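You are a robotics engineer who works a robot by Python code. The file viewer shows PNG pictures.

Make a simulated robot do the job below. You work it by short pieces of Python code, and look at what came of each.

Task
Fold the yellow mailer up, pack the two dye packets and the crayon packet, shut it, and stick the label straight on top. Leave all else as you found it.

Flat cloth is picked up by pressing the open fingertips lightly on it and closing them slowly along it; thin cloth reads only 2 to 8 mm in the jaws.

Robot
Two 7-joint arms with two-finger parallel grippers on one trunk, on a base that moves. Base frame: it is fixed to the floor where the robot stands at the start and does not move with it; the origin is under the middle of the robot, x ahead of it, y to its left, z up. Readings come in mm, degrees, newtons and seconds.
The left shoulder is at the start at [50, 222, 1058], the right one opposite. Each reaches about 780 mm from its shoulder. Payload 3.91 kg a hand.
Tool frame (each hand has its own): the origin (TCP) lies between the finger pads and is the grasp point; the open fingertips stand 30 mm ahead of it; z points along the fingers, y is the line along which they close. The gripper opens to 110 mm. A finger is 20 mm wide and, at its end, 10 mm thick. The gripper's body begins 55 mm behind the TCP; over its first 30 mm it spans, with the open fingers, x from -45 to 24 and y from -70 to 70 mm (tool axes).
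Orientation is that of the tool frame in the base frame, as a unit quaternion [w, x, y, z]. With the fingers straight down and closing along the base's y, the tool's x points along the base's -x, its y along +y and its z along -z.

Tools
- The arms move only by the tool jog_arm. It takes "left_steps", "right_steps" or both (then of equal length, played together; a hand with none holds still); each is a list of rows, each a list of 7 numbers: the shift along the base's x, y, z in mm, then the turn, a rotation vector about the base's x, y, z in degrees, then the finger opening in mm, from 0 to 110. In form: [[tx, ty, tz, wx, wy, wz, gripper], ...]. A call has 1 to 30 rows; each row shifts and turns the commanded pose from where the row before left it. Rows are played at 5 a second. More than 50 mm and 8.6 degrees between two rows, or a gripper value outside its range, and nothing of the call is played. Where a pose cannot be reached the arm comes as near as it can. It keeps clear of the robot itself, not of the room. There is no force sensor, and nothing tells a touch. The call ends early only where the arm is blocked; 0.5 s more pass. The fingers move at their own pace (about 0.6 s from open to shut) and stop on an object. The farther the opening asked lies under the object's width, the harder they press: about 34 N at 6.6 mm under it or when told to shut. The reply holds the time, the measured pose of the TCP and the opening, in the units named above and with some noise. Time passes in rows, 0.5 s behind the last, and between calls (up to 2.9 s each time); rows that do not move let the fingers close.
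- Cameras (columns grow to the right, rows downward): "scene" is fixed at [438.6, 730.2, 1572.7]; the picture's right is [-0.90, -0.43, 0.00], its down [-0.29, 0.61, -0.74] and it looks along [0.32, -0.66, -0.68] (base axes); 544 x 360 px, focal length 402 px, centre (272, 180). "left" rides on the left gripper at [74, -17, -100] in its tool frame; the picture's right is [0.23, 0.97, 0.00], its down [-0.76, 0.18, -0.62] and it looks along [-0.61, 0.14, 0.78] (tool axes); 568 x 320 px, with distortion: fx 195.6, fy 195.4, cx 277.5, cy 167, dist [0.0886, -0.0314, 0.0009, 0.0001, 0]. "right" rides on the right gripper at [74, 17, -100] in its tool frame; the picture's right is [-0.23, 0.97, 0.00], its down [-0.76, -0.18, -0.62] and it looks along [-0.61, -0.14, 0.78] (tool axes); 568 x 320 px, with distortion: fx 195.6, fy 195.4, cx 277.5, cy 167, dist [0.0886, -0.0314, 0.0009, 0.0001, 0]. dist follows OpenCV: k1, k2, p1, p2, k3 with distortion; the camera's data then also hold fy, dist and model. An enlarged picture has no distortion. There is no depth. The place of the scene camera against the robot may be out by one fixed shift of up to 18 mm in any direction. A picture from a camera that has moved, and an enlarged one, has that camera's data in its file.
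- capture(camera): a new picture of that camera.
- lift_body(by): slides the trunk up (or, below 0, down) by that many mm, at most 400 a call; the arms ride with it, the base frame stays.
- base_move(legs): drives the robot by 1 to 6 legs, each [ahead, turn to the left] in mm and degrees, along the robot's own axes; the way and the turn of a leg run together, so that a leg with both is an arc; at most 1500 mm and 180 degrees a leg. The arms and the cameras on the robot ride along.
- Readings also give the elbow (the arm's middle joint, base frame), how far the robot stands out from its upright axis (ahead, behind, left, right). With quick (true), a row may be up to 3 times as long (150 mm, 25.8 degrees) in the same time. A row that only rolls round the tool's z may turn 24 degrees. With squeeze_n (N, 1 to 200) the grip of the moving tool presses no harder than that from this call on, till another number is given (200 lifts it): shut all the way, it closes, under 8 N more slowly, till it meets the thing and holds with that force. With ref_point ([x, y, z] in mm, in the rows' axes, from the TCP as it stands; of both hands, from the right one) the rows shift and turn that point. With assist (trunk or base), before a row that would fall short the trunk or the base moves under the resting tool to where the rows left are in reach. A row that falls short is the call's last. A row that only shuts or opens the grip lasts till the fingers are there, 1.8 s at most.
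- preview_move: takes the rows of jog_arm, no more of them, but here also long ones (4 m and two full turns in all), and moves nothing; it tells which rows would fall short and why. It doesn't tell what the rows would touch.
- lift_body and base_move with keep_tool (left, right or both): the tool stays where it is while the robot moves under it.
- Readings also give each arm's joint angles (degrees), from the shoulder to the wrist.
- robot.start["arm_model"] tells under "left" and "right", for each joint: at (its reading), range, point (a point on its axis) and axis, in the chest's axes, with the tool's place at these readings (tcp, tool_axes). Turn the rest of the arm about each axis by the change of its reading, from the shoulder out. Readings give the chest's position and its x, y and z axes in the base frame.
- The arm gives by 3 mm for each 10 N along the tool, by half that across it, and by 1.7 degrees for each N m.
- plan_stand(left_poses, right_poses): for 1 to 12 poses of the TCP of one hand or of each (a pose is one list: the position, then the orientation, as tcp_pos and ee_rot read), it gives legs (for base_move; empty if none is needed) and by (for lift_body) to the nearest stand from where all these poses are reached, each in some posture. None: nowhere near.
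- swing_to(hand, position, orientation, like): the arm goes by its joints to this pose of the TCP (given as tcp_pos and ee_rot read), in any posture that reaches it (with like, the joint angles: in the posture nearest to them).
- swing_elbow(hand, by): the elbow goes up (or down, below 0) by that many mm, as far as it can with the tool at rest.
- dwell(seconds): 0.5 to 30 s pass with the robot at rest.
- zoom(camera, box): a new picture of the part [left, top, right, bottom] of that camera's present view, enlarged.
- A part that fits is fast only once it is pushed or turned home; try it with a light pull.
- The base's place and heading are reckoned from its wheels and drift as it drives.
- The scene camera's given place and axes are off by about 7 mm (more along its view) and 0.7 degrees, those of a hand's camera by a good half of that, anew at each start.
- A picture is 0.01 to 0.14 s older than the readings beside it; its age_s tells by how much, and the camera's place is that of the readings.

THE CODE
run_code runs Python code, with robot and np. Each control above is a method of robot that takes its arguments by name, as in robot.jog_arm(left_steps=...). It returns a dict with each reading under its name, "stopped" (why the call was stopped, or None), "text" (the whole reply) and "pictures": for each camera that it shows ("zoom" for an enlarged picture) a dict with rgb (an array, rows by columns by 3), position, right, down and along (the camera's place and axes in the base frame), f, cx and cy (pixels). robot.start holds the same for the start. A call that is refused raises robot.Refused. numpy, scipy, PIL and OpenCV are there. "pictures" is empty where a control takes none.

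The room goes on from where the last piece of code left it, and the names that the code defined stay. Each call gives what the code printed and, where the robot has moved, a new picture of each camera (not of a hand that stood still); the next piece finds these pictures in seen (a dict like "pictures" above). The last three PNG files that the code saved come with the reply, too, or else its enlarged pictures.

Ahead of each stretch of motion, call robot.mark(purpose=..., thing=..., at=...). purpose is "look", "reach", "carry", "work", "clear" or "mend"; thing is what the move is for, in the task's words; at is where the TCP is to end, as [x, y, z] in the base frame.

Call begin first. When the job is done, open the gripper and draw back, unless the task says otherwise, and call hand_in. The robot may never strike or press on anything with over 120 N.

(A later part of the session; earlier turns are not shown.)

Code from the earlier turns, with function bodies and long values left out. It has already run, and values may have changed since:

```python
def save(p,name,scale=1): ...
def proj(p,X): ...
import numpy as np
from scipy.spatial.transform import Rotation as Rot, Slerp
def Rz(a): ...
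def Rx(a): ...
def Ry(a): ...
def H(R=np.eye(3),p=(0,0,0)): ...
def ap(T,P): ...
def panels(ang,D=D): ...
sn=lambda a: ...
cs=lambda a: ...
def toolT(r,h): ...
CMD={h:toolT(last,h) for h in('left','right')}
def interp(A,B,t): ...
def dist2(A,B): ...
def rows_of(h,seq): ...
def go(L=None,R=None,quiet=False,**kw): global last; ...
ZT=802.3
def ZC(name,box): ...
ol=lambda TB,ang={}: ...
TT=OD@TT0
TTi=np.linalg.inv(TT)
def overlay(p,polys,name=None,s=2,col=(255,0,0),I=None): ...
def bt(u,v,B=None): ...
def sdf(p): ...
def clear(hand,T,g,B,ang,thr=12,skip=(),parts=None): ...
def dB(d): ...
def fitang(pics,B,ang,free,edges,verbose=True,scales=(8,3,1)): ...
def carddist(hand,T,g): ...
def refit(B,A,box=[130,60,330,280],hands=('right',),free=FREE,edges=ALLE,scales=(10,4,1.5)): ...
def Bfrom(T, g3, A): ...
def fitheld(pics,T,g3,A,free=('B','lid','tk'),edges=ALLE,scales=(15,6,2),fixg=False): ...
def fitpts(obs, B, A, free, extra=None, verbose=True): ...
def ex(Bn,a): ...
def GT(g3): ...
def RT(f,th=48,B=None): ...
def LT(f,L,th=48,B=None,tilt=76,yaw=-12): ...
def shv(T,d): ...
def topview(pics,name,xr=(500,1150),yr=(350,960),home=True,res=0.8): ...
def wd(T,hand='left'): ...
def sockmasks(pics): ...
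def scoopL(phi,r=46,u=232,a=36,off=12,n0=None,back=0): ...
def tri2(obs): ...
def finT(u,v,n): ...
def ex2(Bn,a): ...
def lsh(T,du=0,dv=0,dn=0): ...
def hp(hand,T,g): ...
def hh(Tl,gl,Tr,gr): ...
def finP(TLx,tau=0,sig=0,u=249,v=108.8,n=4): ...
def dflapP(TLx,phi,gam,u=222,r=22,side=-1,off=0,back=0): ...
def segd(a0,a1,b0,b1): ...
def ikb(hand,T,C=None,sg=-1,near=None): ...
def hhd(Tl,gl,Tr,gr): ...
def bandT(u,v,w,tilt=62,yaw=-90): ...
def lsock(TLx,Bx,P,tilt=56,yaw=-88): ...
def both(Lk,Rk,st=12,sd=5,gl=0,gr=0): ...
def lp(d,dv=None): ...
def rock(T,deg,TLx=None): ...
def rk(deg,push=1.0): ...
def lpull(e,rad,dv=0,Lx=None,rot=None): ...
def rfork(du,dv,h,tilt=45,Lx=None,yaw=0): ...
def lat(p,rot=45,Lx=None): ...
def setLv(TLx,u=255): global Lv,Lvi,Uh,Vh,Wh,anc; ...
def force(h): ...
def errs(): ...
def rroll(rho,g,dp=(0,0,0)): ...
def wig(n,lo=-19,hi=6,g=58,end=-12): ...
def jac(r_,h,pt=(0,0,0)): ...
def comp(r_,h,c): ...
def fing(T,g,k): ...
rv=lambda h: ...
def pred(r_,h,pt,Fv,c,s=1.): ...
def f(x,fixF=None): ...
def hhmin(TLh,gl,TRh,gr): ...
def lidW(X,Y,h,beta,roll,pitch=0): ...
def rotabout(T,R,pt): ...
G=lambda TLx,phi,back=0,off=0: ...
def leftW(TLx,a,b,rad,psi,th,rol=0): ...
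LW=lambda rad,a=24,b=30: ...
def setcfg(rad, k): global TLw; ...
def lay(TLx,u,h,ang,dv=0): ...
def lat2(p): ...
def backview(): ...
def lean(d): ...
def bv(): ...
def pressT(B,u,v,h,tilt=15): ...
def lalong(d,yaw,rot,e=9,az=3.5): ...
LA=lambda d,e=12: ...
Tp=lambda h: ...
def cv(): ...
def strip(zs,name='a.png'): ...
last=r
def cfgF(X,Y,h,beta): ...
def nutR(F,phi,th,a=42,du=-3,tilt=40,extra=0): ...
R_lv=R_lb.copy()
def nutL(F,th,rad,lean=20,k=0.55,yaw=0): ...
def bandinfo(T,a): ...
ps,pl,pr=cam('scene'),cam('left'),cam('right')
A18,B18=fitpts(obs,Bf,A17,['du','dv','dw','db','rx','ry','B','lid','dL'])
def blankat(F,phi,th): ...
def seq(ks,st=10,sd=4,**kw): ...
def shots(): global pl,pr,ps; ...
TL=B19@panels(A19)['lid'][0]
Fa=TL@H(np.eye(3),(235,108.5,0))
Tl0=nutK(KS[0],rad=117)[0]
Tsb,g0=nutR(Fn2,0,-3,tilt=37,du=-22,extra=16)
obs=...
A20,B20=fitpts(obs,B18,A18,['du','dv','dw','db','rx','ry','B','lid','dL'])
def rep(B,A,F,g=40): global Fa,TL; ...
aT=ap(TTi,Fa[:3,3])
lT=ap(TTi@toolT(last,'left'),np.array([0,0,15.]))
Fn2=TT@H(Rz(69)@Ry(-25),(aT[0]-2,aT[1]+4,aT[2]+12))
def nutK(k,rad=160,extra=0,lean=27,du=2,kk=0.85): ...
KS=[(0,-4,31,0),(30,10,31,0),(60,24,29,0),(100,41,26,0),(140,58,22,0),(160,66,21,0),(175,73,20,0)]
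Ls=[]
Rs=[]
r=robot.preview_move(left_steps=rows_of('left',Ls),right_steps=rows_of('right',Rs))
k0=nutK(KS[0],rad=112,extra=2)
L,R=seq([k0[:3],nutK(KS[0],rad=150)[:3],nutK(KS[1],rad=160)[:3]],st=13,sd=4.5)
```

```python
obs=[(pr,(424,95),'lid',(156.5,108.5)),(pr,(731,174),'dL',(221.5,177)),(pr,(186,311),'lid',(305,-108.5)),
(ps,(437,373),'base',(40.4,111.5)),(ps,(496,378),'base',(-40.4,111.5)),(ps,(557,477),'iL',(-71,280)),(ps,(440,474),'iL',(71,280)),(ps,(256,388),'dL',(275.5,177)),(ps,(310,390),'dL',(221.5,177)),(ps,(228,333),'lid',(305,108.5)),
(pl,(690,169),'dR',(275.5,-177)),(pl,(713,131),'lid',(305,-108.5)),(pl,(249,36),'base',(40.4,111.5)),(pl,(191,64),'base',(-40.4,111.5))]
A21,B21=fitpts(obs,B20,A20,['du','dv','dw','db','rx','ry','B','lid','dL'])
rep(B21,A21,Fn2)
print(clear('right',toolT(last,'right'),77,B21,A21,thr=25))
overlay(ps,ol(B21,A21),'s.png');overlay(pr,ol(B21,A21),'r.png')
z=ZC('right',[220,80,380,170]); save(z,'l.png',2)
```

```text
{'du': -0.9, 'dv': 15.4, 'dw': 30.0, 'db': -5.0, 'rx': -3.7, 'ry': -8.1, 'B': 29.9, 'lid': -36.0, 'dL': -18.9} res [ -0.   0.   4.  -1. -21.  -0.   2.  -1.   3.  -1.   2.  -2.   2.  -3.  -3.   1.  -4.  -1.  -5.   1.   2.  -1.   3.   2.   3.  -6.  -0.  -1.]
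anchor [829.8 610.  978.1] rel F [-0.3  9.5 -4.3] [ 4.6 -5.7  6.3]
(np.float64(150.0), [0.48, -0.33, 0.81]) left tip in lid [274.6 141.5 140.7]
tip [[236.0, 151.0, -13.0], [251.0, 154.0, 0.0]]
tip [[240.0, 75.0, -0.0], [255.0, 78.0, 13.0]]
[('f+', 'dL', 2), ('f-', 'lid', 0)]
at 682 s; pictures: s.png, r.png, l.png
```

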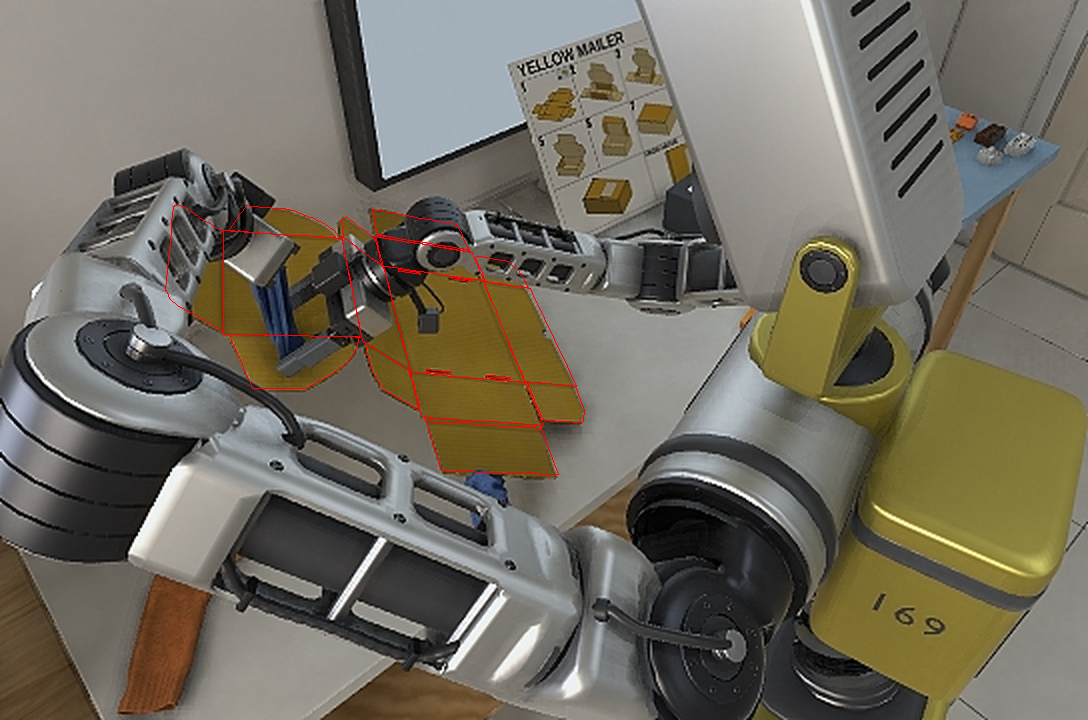

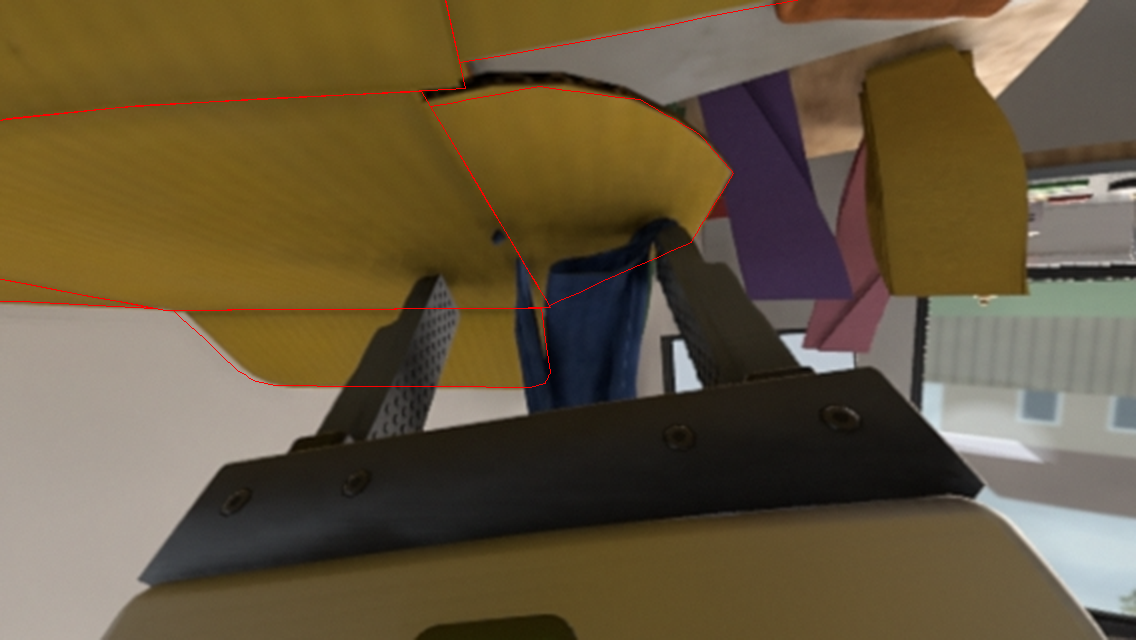

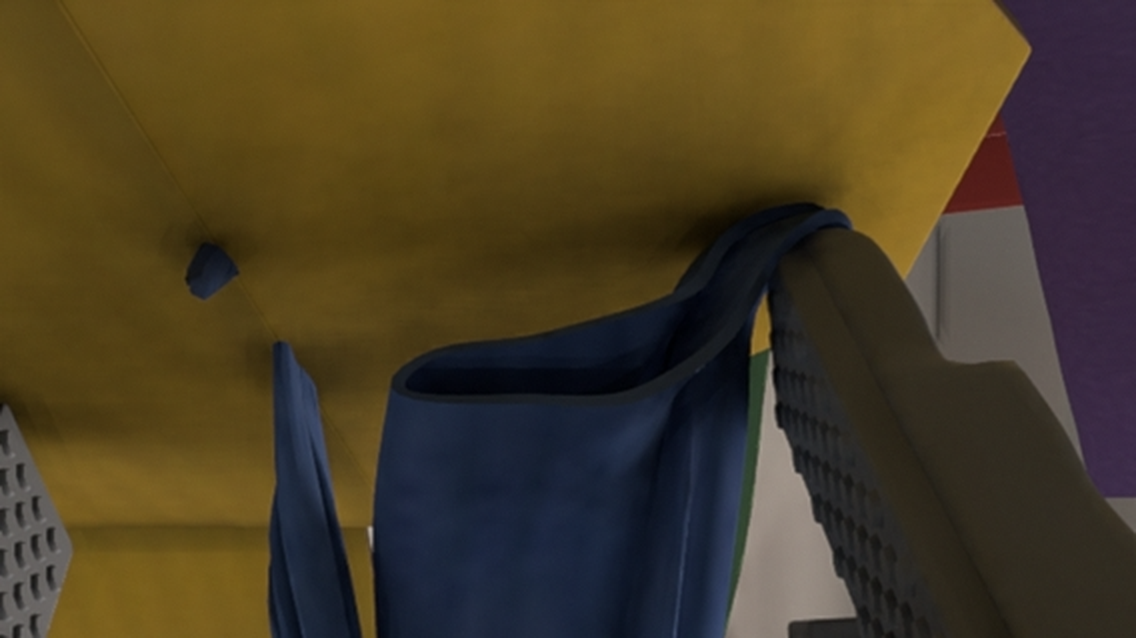

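```python
L,R=seq([nutK(KS[2],rad=165,lean=24)[:3],nutK(KS[3],rad=165,lean=22)[:3]],st=14,sd=4)
print(len(L))
go(L,R); shots()
```

```text
9
>> left joints allow a turn about the tool's z of: [290.0, -160.0]
>> right joints allow a turn about the tool's z of: [100.0, -270.0]
left tcp [ 922.1  340.3 1101.5] err [ 3.1 -0.2 -3.2] rot err [1.  0.2 0.3] grip 3.1 q [112.2, 56.1, -115.0, 110.7, -46.3, 13.4, 96.4]
right tcp [988.3 259.7 982.1] err [-4.7  7.  13.4] rot err [ 1.1 -0.9  1.1] grip 49.6 q [49.3, 10.0, -57.9, 94.6, -1.1, -66.9, 11.7]
t 683.8 chest [408.9, 301.8, 1154.3] stopped None
at 684 s; pictures: scene, right, left, s.png, l.png, r.png
```

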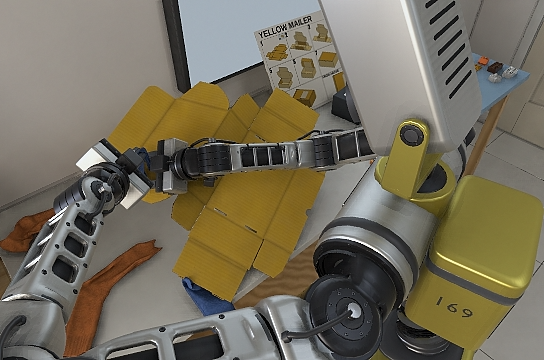

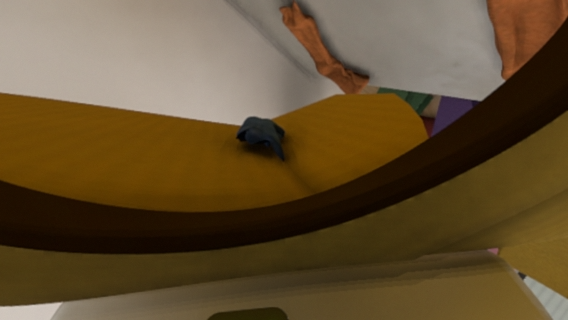

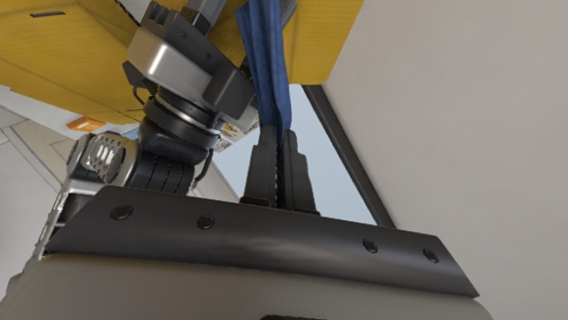

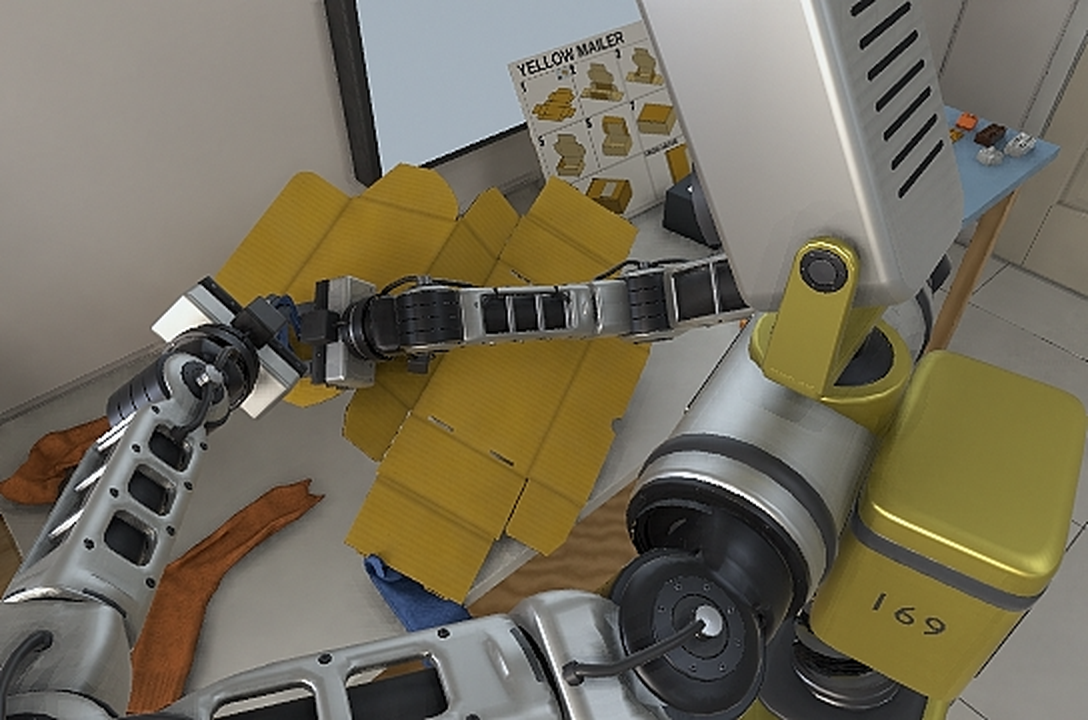

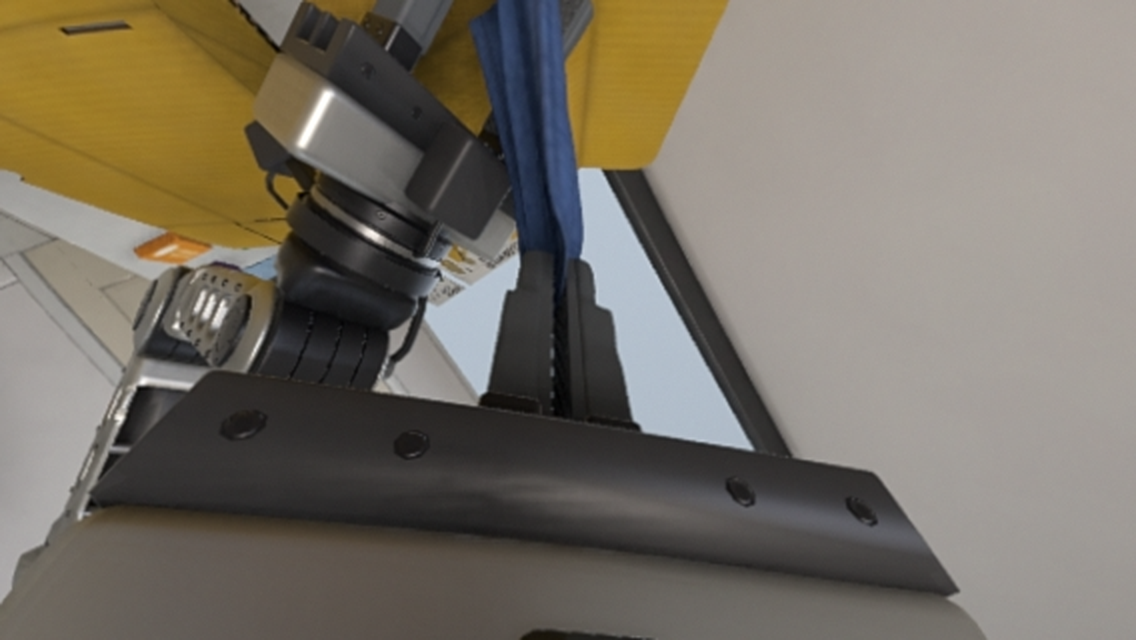

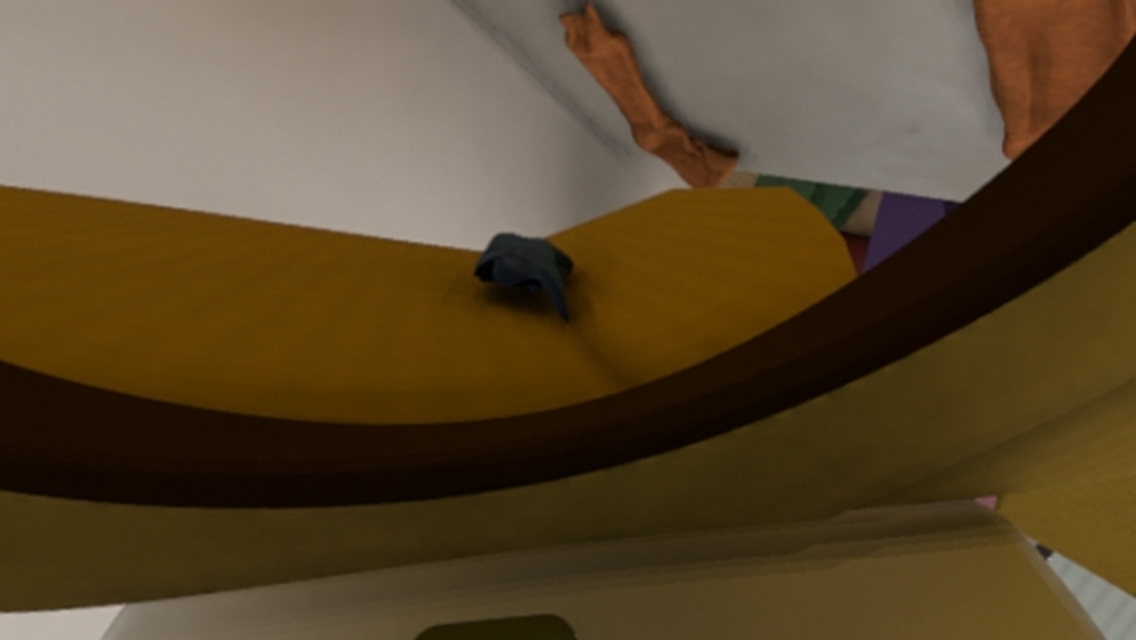

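```python
obs=[(ps,(440,424),'base',(40.4,111.5)),(ps,(502,458),'base',(-40.4,111.5)),(ps,(462,603),'iL',(-71,280)),(ps,(344,541),'iL',(71,280)),(ps,(403,162),'dR',(275.5,-177)),(ps,(352,198),'lid',(305,-108.5)),(ps,(458,221),'lid',(156.5,-108.5)),
(ps,(551,176),'iR',(71,-280)),(ps,(638,229),'iR',(-71,-280)),(ps,(520,275),'base',(40.4,-111.5)),(ps,(376,461),'base',(77,116)),(ps,(306,407),'dL',(221.5,177)),
(pl,(96,27),'base',(-40.4,111.5)),(pr,(672,190),'dL',(275.5,177)),(pr,(787,187),'dL',(221.5,177))]
A22,B22=fitpts(obs,B21,A21,['du','dv','dw','db','rx','ry','B','lid','dL','tk'])
rep(B22,A22,Fn2)
print(clear('right',toolT(last,'right'),50,B22,A22,thr=25))
for n_,(T,P) in panels(A22).items():
    Q=ap(TTi@B22@T,P); print(n_,Q.min(0),Q.max(0))
overlay(ps,ol(B22,A22),'s.png');overlay(pl,ol(B22,A22),'l.png')
z=ZC('right',[210,95,320,180]); save(z,'r.png',2)
```

```text
{'du': -37.3, 'dv': 129.4, 'dw': 39.1, 'db': -29.6, 'rx': -33.2, 'ry': -1.0, 'B': 38.2, 'lid': -66.8, 'dL': -20.5, 'tk': 36.0} res [   1.   -1.   -2.   -2.   -2.   -2.    1.   -0.   -1.    1.    5.   -2.    1.    2.   -2.   -2.   -2.   -2.   -1.    3.   36.  -50.   -4.    0.
 -116.   -1.   -0.    0.    0.   -0.]
anchor [812.9 592.8 962.5] rel F [-25.9  30.3 -40.9] [-22.1   3.9   1.4]
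(np.float64(167.0), [0.41, -0.35, 0.84]) left tip in lid [187.4 151.7 154.3]
tip [[262.0, 143.0, -3.0], [267.0, 152.0, 14.0]]
tip [[280.0, 100.0, 14.0], [284.0, 108.0, 31.0]]
[('f+', 'dL', 9), ('f-', 'lid', 14), ('f-', 'dL', 17), ('body', 'B', 22), ('body', 'eBL', 10), ('body', 'lid', 18), ('body', 'dL', 18), ('hous', 'B', 15), ('hous', 'eBL', 16), ('hous', 'lid', 17), ('hous', 'dL', 18), ('cam', 'B', 1), ('cam', 'eBL', 16), ('cam', 'lid', 5), ('cam', 'dL', 18)]
base [601.8 256.9 820.4] [807.1 536.7 960.3]
F [544.9 221.7 785.7] [691.1 460.3 889.1]
B [717.9 333.3 891.6] [ 825.9  566.5 1028.5]
eFL [530.1 423.9 772.3] [600.6 520.3 819.8]
eBL [691.8 535.8 874. ] [736.9 622.4 957.9]
oL [570.9 462.2 796.7] [717.3 606.5 891.1]
sL [571.3 533.5 796.5] [684.1 610.1 866. ]
iL [543.9 539.  775.2] [681.5 676.  864. ]
eFR [634.7 166.7 854.5] [715.2 257.6 907.9]
eBR [806.9 272.8 962.1] [ 849.1  364.1 1037.1]
oR [691.7 187.1 889.6] [838.  331.4 984. ]
sR [724.8 183.5 914.7] [837.7 260.2 984.1]
iR [727.5 117.6 916.7] [ 865.   254.7 1005.5]
lid [740.1 371.  962.5] [ 960.3  620.9 1026.5]
dL [741.1 562.  920.6] [871.5 658.7 962.5]
dR [ 826.2  337.6 1026.5] [ 959.6  428.6 1046.8]
tk [878.9 435.4 963.9] [1000.3  644.  1060.2]
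at 687 s; pictures: s.png, l.png, r.png
```

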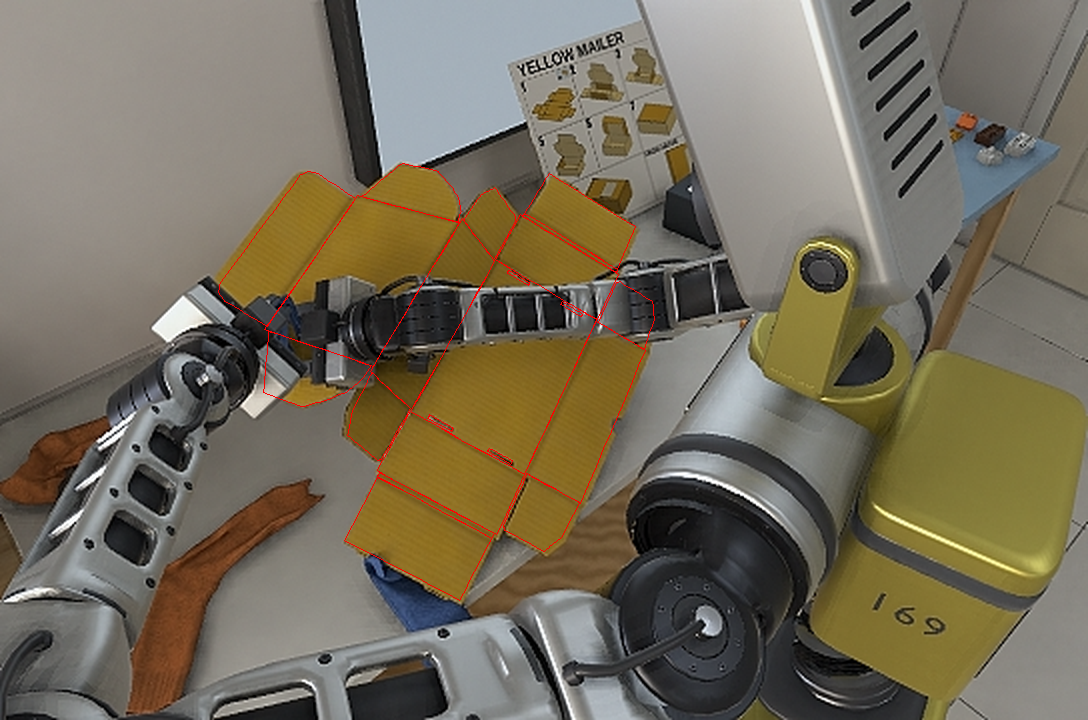

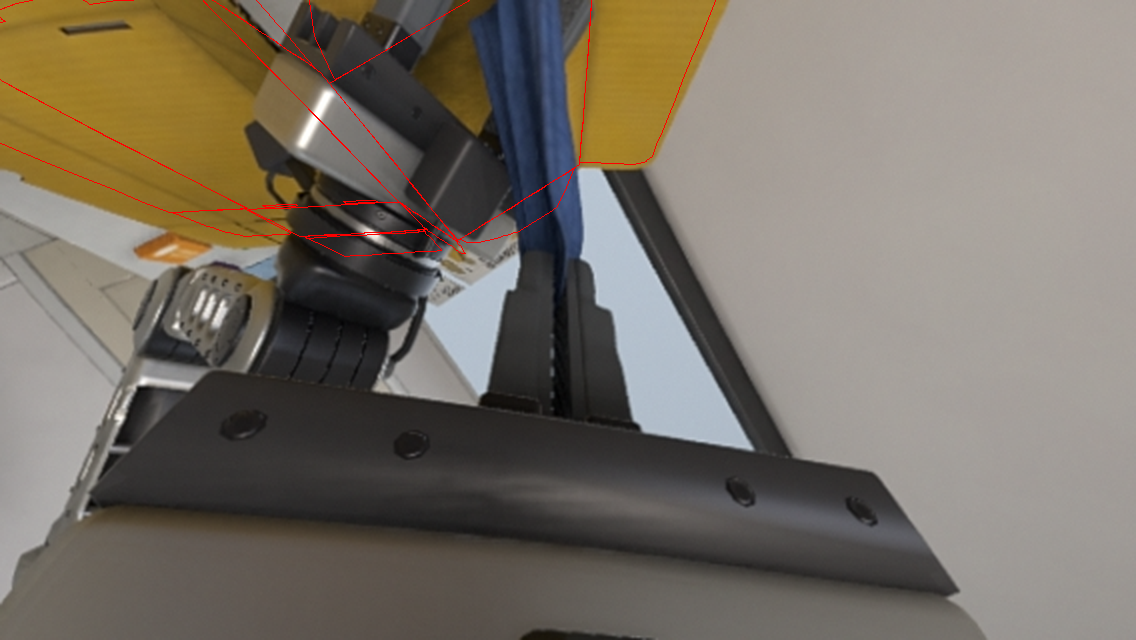

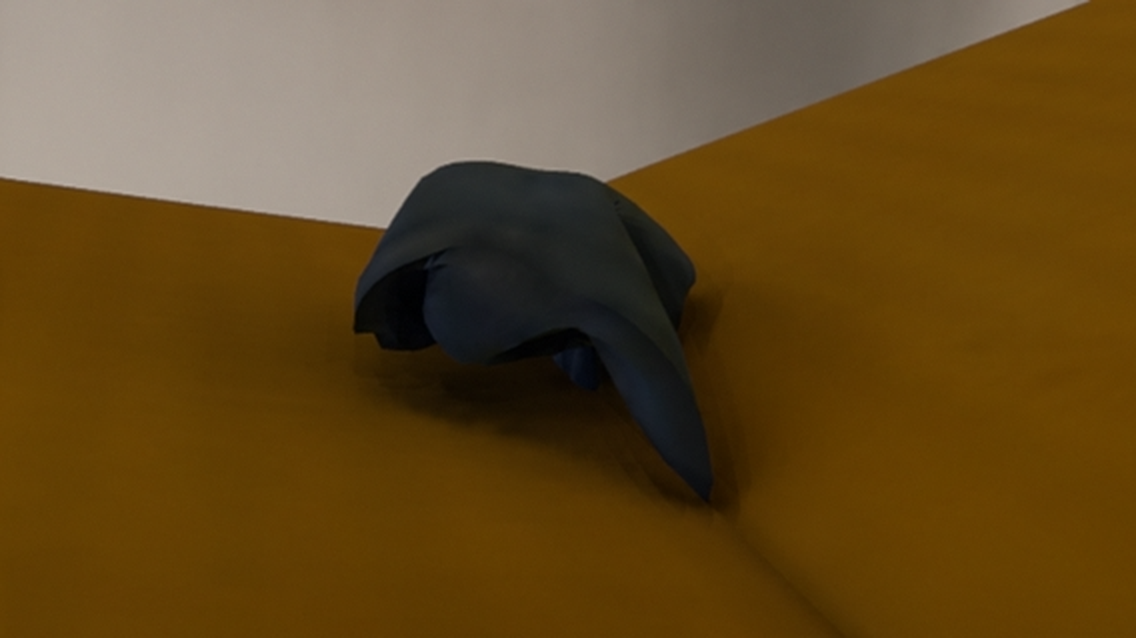

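```python
Fb=TT@H(Rz(60)@Ry(-22),(828,612,ZT+150))
Fn2=Fb
Tl0=nutK((0,0,31,0),rad=120,lean=22)[0]
Tsb,_=nutR(Fb,0,-3,tilt=34,du=-18,extra=24)
mid=(interp(CMD['left'],Tl0,0.5),interp(CMD['right'],Tsb,0.5),75)
L,R=seq([(Tl0,Tsb,96)],st=14,sd=4.5)
print(len(L),[round(float(hhmin(l[0],3,r[0],r[1]))) for l,r in zip(L,R)])
robot.mark(purpose='mend',thing='sock caught in the mailer',at=R[-1][0][:3,3].tolist())
go(L,R); shots()
```

```text
10 [55, 51, 47, 43, 39, 36, 35, 37, 41, 46]
>> left joints allow a turn about the tool's z of: [300.0, -80.0]
>> right joints allow a turn about the tool's z of: [180.0, -340.0]
left tcp [ 993.9  262.2 1083.4] err [ 0.3 -0.3  0.9] rot err [-0.2  0.2 -0.3] grip 2.9 q [116.6, 21.9, -121.8, 73.3, -37.1, 42.3, 115.1]
right tcp [963.7 224.6 994.6] err [-1.   0.7  1.9] rot err [ 0.1  0.1 -0. ] grip 96.2 q [47.5, 20.2, -41.4, 97.0, 48.0, -62.1, 4.3]
t 690.0 chest [409.4, 302.4, 1155.6] stopped None
at 690 s; pictures: scene, right, left, s.png, l.png, r.png
```

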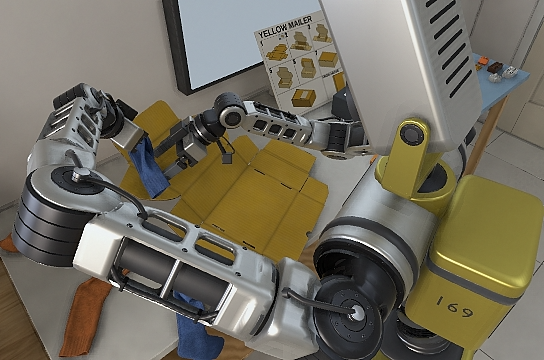

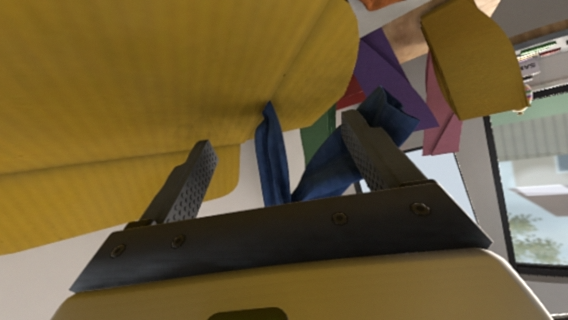

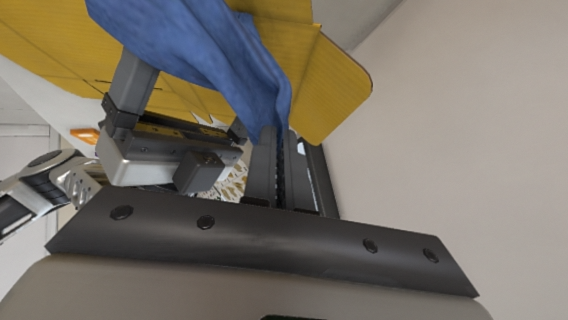

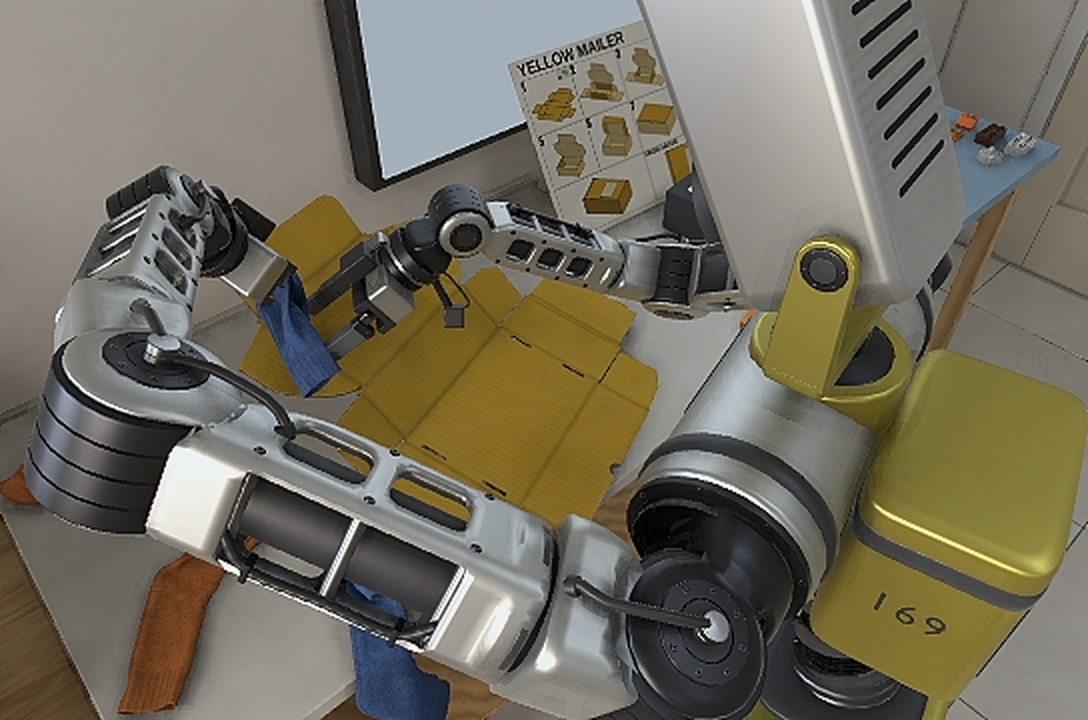

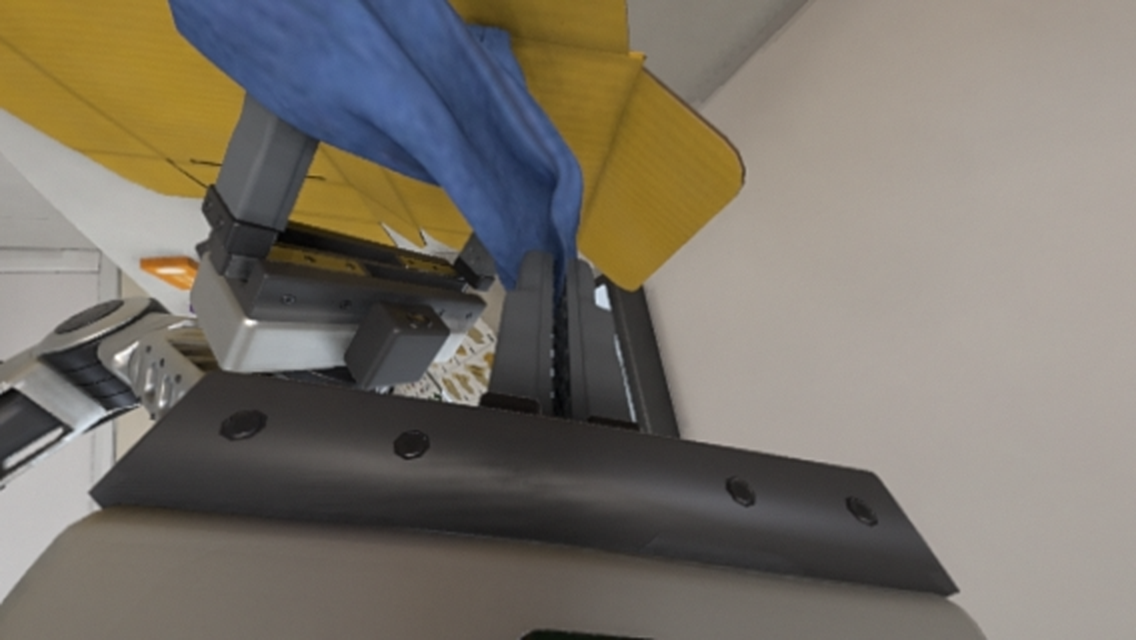

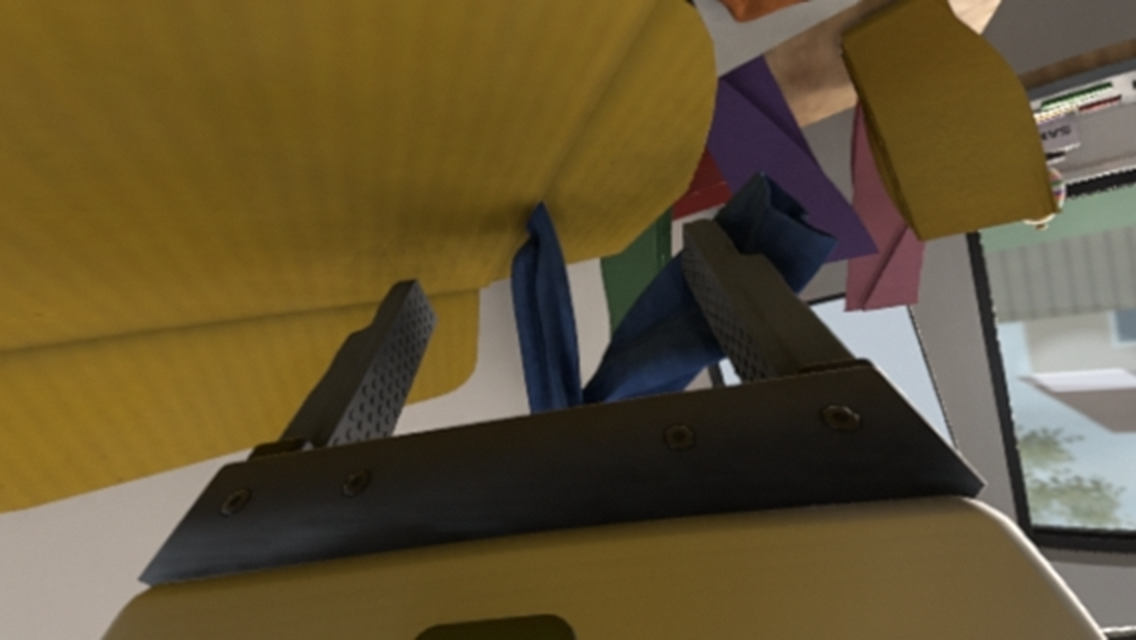

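```python
obs=[(ps,(434,453),'base',(40.4,111.5)),(ps,(495,487),'base',(-40.4,111.5)),(ps,(521,342),'base',(40.4,-111.5)),(ps,(573,370),'base',(-40.4,-111.5)),(ps,(402,441),'base',(77,116)),
(ps,(241,371),'dL',(275.5,177)),(ps,(360,391),'lid',(156.5,108.5)),(ps,(635,313),'iR',(-71,-280)),
(pl,(645,56),'lid',(305,108.5)),(pr,(488,287),'lid',(305,108.5)),(pr,(620,251),'dL',(275.5,177)),(pr,(687,190),'dL',(221.5,177))]
A23,B23=fitpts(obs,B22,dict(A22,lid=-35),['du','dv','dw','db','rx','ry','B','lid','dL'])
rep(B23,A23,Fn2)
def ext(B,A,keys=None):
    for n_,(T,P) in panels(A).items():
        if keys and n_ not in keys: continue
        Q=ap(TTi@B@T,P); print(n_,Q.min(0),Q.max(0))
ext(B23,A23,['base','F','eFL','iL','iR','lid'])
print(bt(B23))
overlay(ps,ol(B23,A23),'s.png');overlay(pl,ol(B23,A23),'l.png');overlay(pr,ol(B23,A23),'r.png')
```

```text
{'du': -27.0, 'dv': 47.0, 'dw': -20.0, 'db': -7.3, 'rx': 18.0, 'ry': 15.2, 'B': 36.7, 'lid': -34.0, 'dL': 2.4} res [ 0.  1. -0.  0. -2.  1. -1.  1.  3.  1. -4. -1.  5. -5.  1. -1.  0. -0.  1. -0. -2.  1.  0. -1.]
anchor [821.  599.9 951.3] rel F [-10.    5.1 -35.4] [-13.3   0.    4.3]
(np.float64(122.0), [0.5, -0.39, 0.77]) left tip in lid [277.6 120.5 114.1]
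tip [[203.0, 140.0, 31.0], [216.0, 147.0, 44.0]]
tip [[259.0, 64.0, 12.0], [272.0, 70.0, 26.0]]
base [561.6 287.2 825.1] [792.6 560.9 869.6]
F [493.  260.3 807.3] [653.5 500.6 834. ]
eFL [478.8 472.1 816.6] [559.9 564.5 835.9]
iL [502.7 582.7 838.1] [662.8 707.8 874.4]
iR [691.4 140.3 820.2] [851.5 265.5 856.5]
lid [750.5 371.3 921. ] [968.9 625.9 970.6]
Traceback (most recent call last):
  File "code250", line 11, in <module>
    print(bt(B23))
          ~~^^^^^
TypeError: bt() missing 1 required positional argument: 'v'
at 690 s; pictures: none, as the robot has not moved
```

```python
Fn2=TT@H(Rz(23)@Ry(-17),(858,595,ZT+150))
def forkP(F,phi,th,tilt=30,a=50,du=-2,extra=0):
    return nutR(F,phi,th,a=a,du=du,tilt=tilt,extra=extra)
RL0=CMD['left'][:3,:3].copy()
def pullP(F,th,rad,lean=17,k=0.7):
    p=ap(F,Rx(-th)@np.array([sn(lean),0,cs(lean)])*rad)
    R=F[:3,:3]@Rx(-th*k)@F[:3,:3].T@RL0
    return H(R,p-R@np.array([0,0,15.]))
Ls=[];Rs=[]
for phi,th,rad,ex in[(0,0,120,22),(0,0,150,0),(30,8,180,0),(60,20,180,0),(90,33,180,0),(120,46,175,0),(150,60,170,0)]:
    Tr,g=forkP(Fn2,phi,th,extra=ex);Tl=pullP(Fn2,th,rad); Bx,ax=blankat(Fn2,phi,th)
    print(phi,'g',round(g),'hh',round(hhmin(Tl,3,Tr,g)),round(wd(Tl,'left')),round(wd(Tr,'right')),[c for c in clear('right',Tr,g,Bx,ax,thr=10) if c[0][0]!='f'])
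    Ls.append((Tl,0));Rs.append((Tr,g))
r=robot.preview_move(left_steps=rows_of('left',Ls),right_steps=rows_of('right',Rs));print(r['text'])
z=ZC('scene',[120,250,280,360]); save(z,'s.png',1)
```

```text
0 g 96 hh 2 522 451 []
0 g 96 hh 21 527 458 []
30 g 93 hh 59 523 473 []
60 g 83 hh 65 515 494 []
90 g 67 hh 70 518 517 []
120 g 46 hh 70 531 541 [('hous', 'eBL', 4), ('cam', 'eBL', 3)]
150 g 22 hh 68 557 566 [('hous', 'eBL', 0), ('cam', 'eBL', 0)]
every row is in reach
at 692 s; pictures: scene, s.png
```

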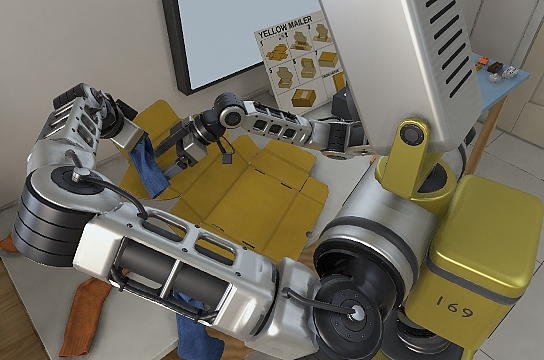

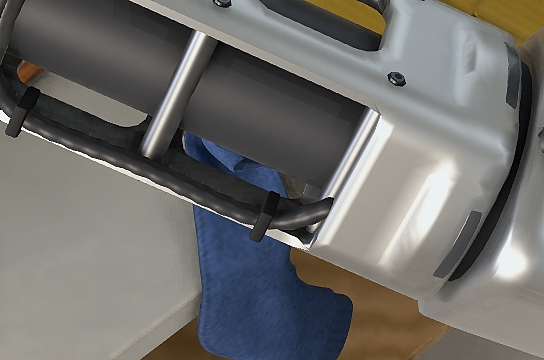

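```python
RL00=CMD['left'][:3,:3].copy()
Fn2=TT@H(Rz(25)@Ry(-17),(850,600,ZT+150))
for yw in(-15,-25,-35):
  for pt in (0,12):
    for tl in(34,42):
        RL0=Fn2[:3,:3]@Ry(pt)@Fn2[:3,:3].T@Rz(yw)@RL00
        o=[]
        for phi,th,rad,ex,du in[(0,0,120,20,-20),(0,0,122,0,-2),(0,0,150,0,-2),(90,33,180,0,-2),(120,46,175,0,-2)]:
            Tr,g=forkP(Fn2,phi,th,tilt=tl,extra=ex,du=du);Tl=pullP(Fn2,th,rad)
            o.append((round(hhmin(Tl,3,Tr,g)),round(wd(Tl,'left'))))
        print(yw,pt,tl,o)
```

```text
-15 0 34 [(27, 545), (25, 545), (43, 550), (87, 542), (88, 555)]
-15 0 42 [(40, 545), (39, 545), (56, 550), (104, 542), (105, 555)]
-15 12 34 [(38, 575), (24, 575), (42, 580), (85, 574), (86, 587)]
-15 12 42 [(50, 575), (38, 575), (54, 580), (103, 574), (104, 587)]
-25 0 34 [(36, 568), (23, 568), (44, 572), (87, 565), (87, 578)]
-25 0 42 [(50, 568), (37, 568), (56, 572), (104, 565), (105, 578)]
-25 12 34 [(39, 597), (24, 597), (42, 601), (85, 596), (86, 609)]
-25 12 42 [(52, 597), (38, 597), (55, 601), (103, 596), (104, 609)]
-35 0 34 [(39, 591), (22, 591), (44, 595), (86, 588), (86, 599)]
-35 0 42 [(52, 591), (36, 591), (56, 595), (104, 588), (106, 599)]
-35 12 34 [(37, 619), (24, 619), (42, 623), (86, 618), (86, 630)]
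-35 12 42 [(51, 619), (37, 619), (55, 623), (103, 618), (105, 630)]
at 692 s; pictures: none, as the robot has not moved
```

```python
RL0=Rz(-17)@RL00
Fn2=TT@H(Rz(24)@Ry(-17),(856,600,ZT+150))
Tl0=pullP(Fn2,0,121); Tsb,g0=forkP(Fn2,0,0,tilt=38,extra=20,du=-22)
L,R=seq([(Tl0,Tsb,96)],st=10,sd=5)
print(len(L),[round(float(hhmin(l[0],3,r[0],r[1]))) for l,r in zip(L,R)])
robot.mark(purpose='mend',thing='sock caught in the mailer',at=R[-1][0][:3,3].tolist())
go(L,R); shots()
```

```text
8 [45, 45, 44, 43, 41, 40, 38, 37]
>> left joints allow a turn about the tool's z of: [270.0, -90.0]
>> right joints allow a turn about the tool's z of: [110.0, -300.0]
left tcp [1020.4  241.5 1083.6] err [ 0.7 -0.5 -0. ] rot err [-0.4  0.3 -0.3] grip 2.9 q [105.2, 11.8, -111.0, 44.9, -31.9, 64.5, 90.1]
right tcp [974.3 230.3 991.1] err [ 0.2 -0.5  0.7] rot err [ 0.1 -0.  -0.1] grip 96.2 q [46.5, 5.7, -46.9, 96.9, 2.5, -82.2, 42.1]
t 693.9 chest [409.5, 302.3, 1155.6] stopped None
at 695 s; pictures: scene, right, left, s.png, l.png, r.png
```

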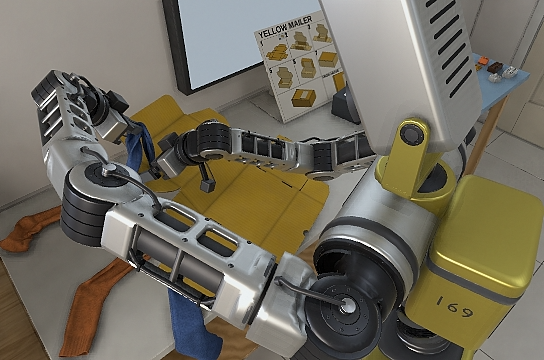

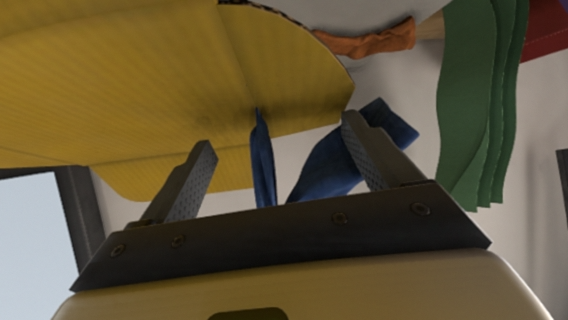

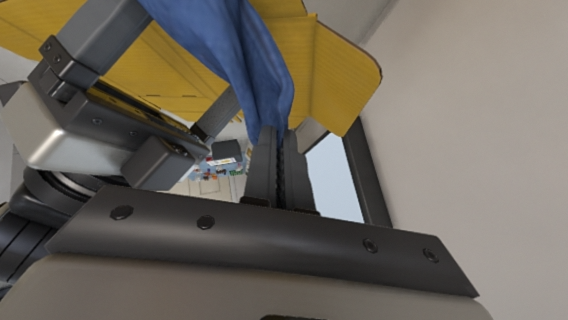

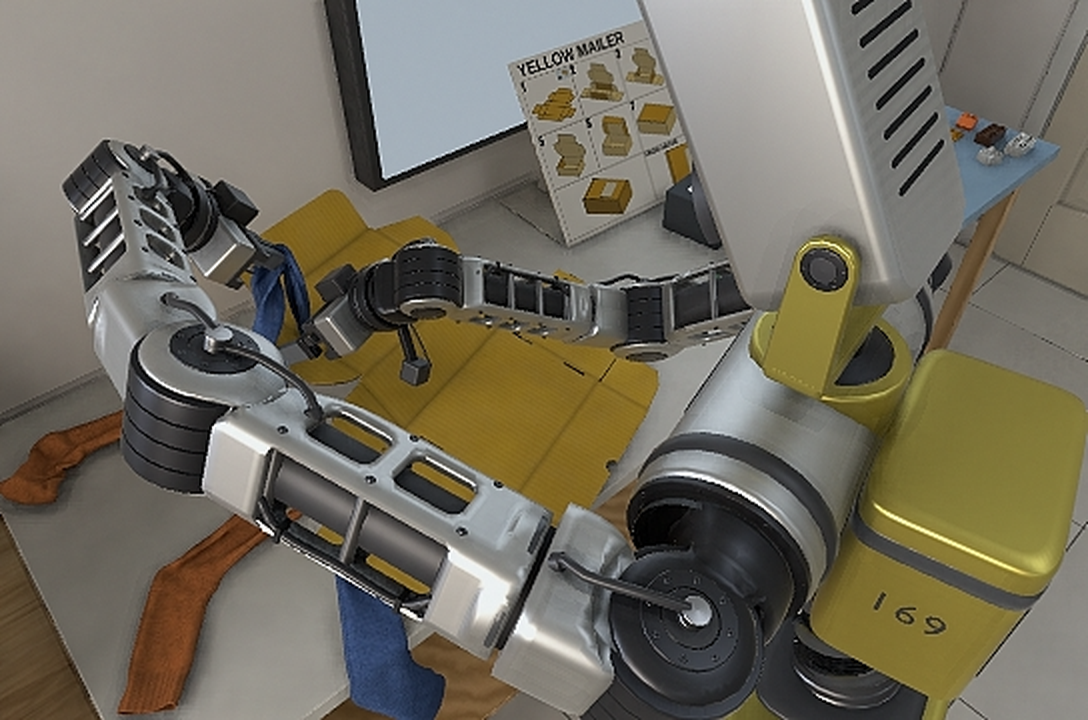

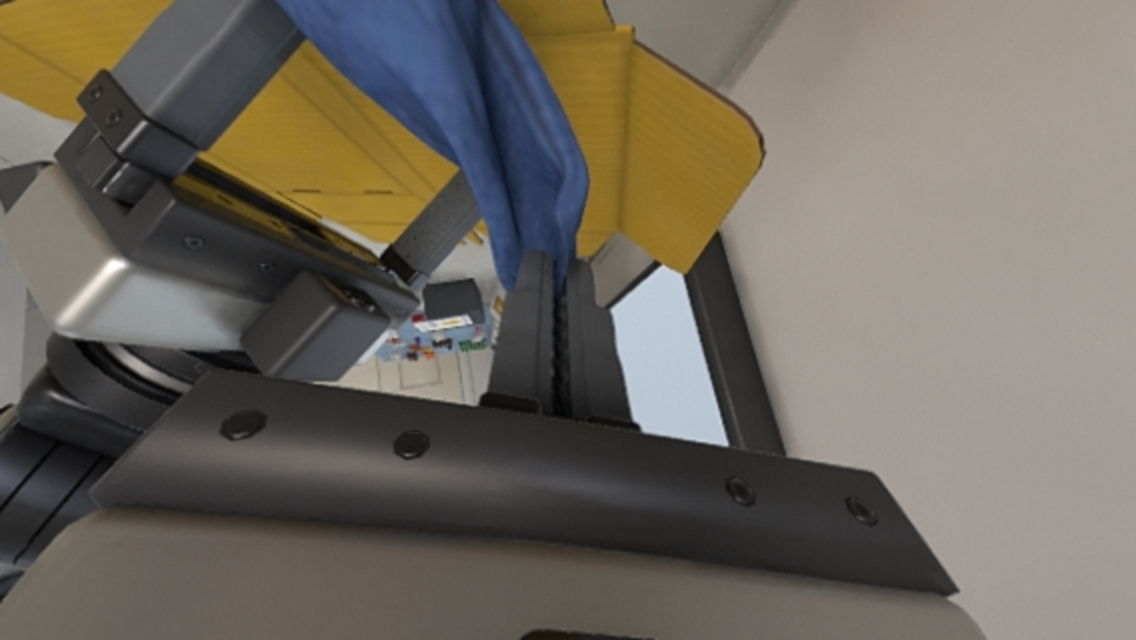

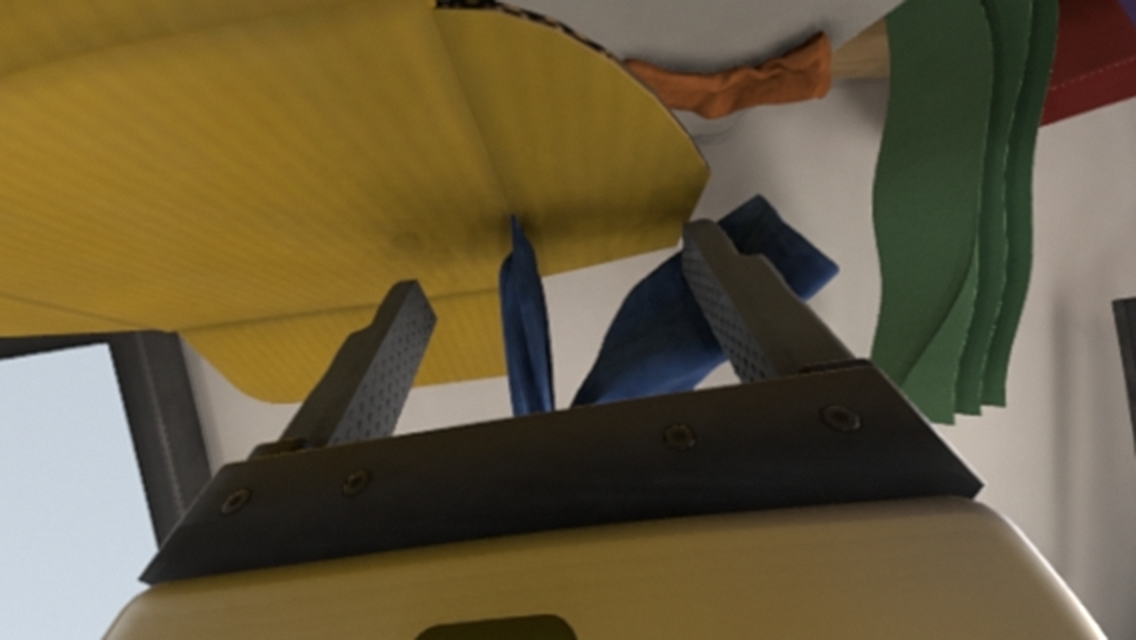

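```python
obs=[(ps,(573,370),'base',(-40.4,-111.5)),(ps,(360,380),'lid',(156.5,108.5)),(ps,(418,215),'dR',(275.5,-177)),(ps,(372,229),'lid',(305,-108.5)),
(pl,(634,28),'lid',(305,108.5)),(pl,(620,232),'lid',(305,-108.5)),(pl,(306,191),'base',(-40.4,-111.5)),(pl,(379,192),'base',(40.4,-111.5)),
(pr,(435,8),'lid',(156.5,108.5)),(pr,(678,245),'dL',(275.5,177)),(pr,(710,170),'dL',(221.5,177)),(pr,(172,331),'lid',(305,-108.5))]
A24,B24=fitpts(obs,B23,A23,['du','dv','dw','db','rx','ry','B','lid','dL'])
rep(B24,A24,Fn2); ext(B24,A24,['F','iL','iR'])
overlay(ps,ol(B24,A24),'s.png');overlay(pl,ol(B24,A24),'l.png');overlay(pr,ol(B24,A24),'r.png')
# where is the band's root on the crease
cr=np.array([proj(pr,ap(TL,(u,108.5,1)))*2 for u in range(200,270,10)]);print(cr)
```

```text
{'du': 3.2, 'dv': -10.1, 'dw': 2.3, 'db': -2.5, 'rx': 0.7, 'ry': -2.0, 'B': 26.3, 'lid': -24.5, 'dL': -0.4} res [ 3. -2.  3. -6. -0.  0. -0. -3.  5.  0.  5.  1.  1. -1. -1. -1. -0. -1.  1. -2.  2.  1. -2. -1.]
anchor [842.  586.3 951.8] rel F [ 2.5 -0.1 -3.9] [-17.7  -6.8   4.9]
(np.float64(123.0), [0.46, -0.44, 0.77]) left tip in lid [288.1 123.1 110.1]
tip [[228.0, 163.0, 14.0], [243.0, 165.0, 27.0]]
tip [[234.0, 67.0, 18.0], [250.0, 69.0, 31.0]]
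F [502.3 257.4 802.4] [654.9 497.3 836.7]
iL [518.9 580.5 843. ] [677.5 700.  885.6]
iR [689.5 131.3 814.1] [848.1 250.8 856.7]
[[495.4 162.6]
 [503.3 183. ]
 [510.1 200.4]
 [515.9 215.4]
 [521.  228.4]
 [525.5 239.9]
 [529.5 250.1]]
at 695 s; pictures: s.png, l.png, r.png
```

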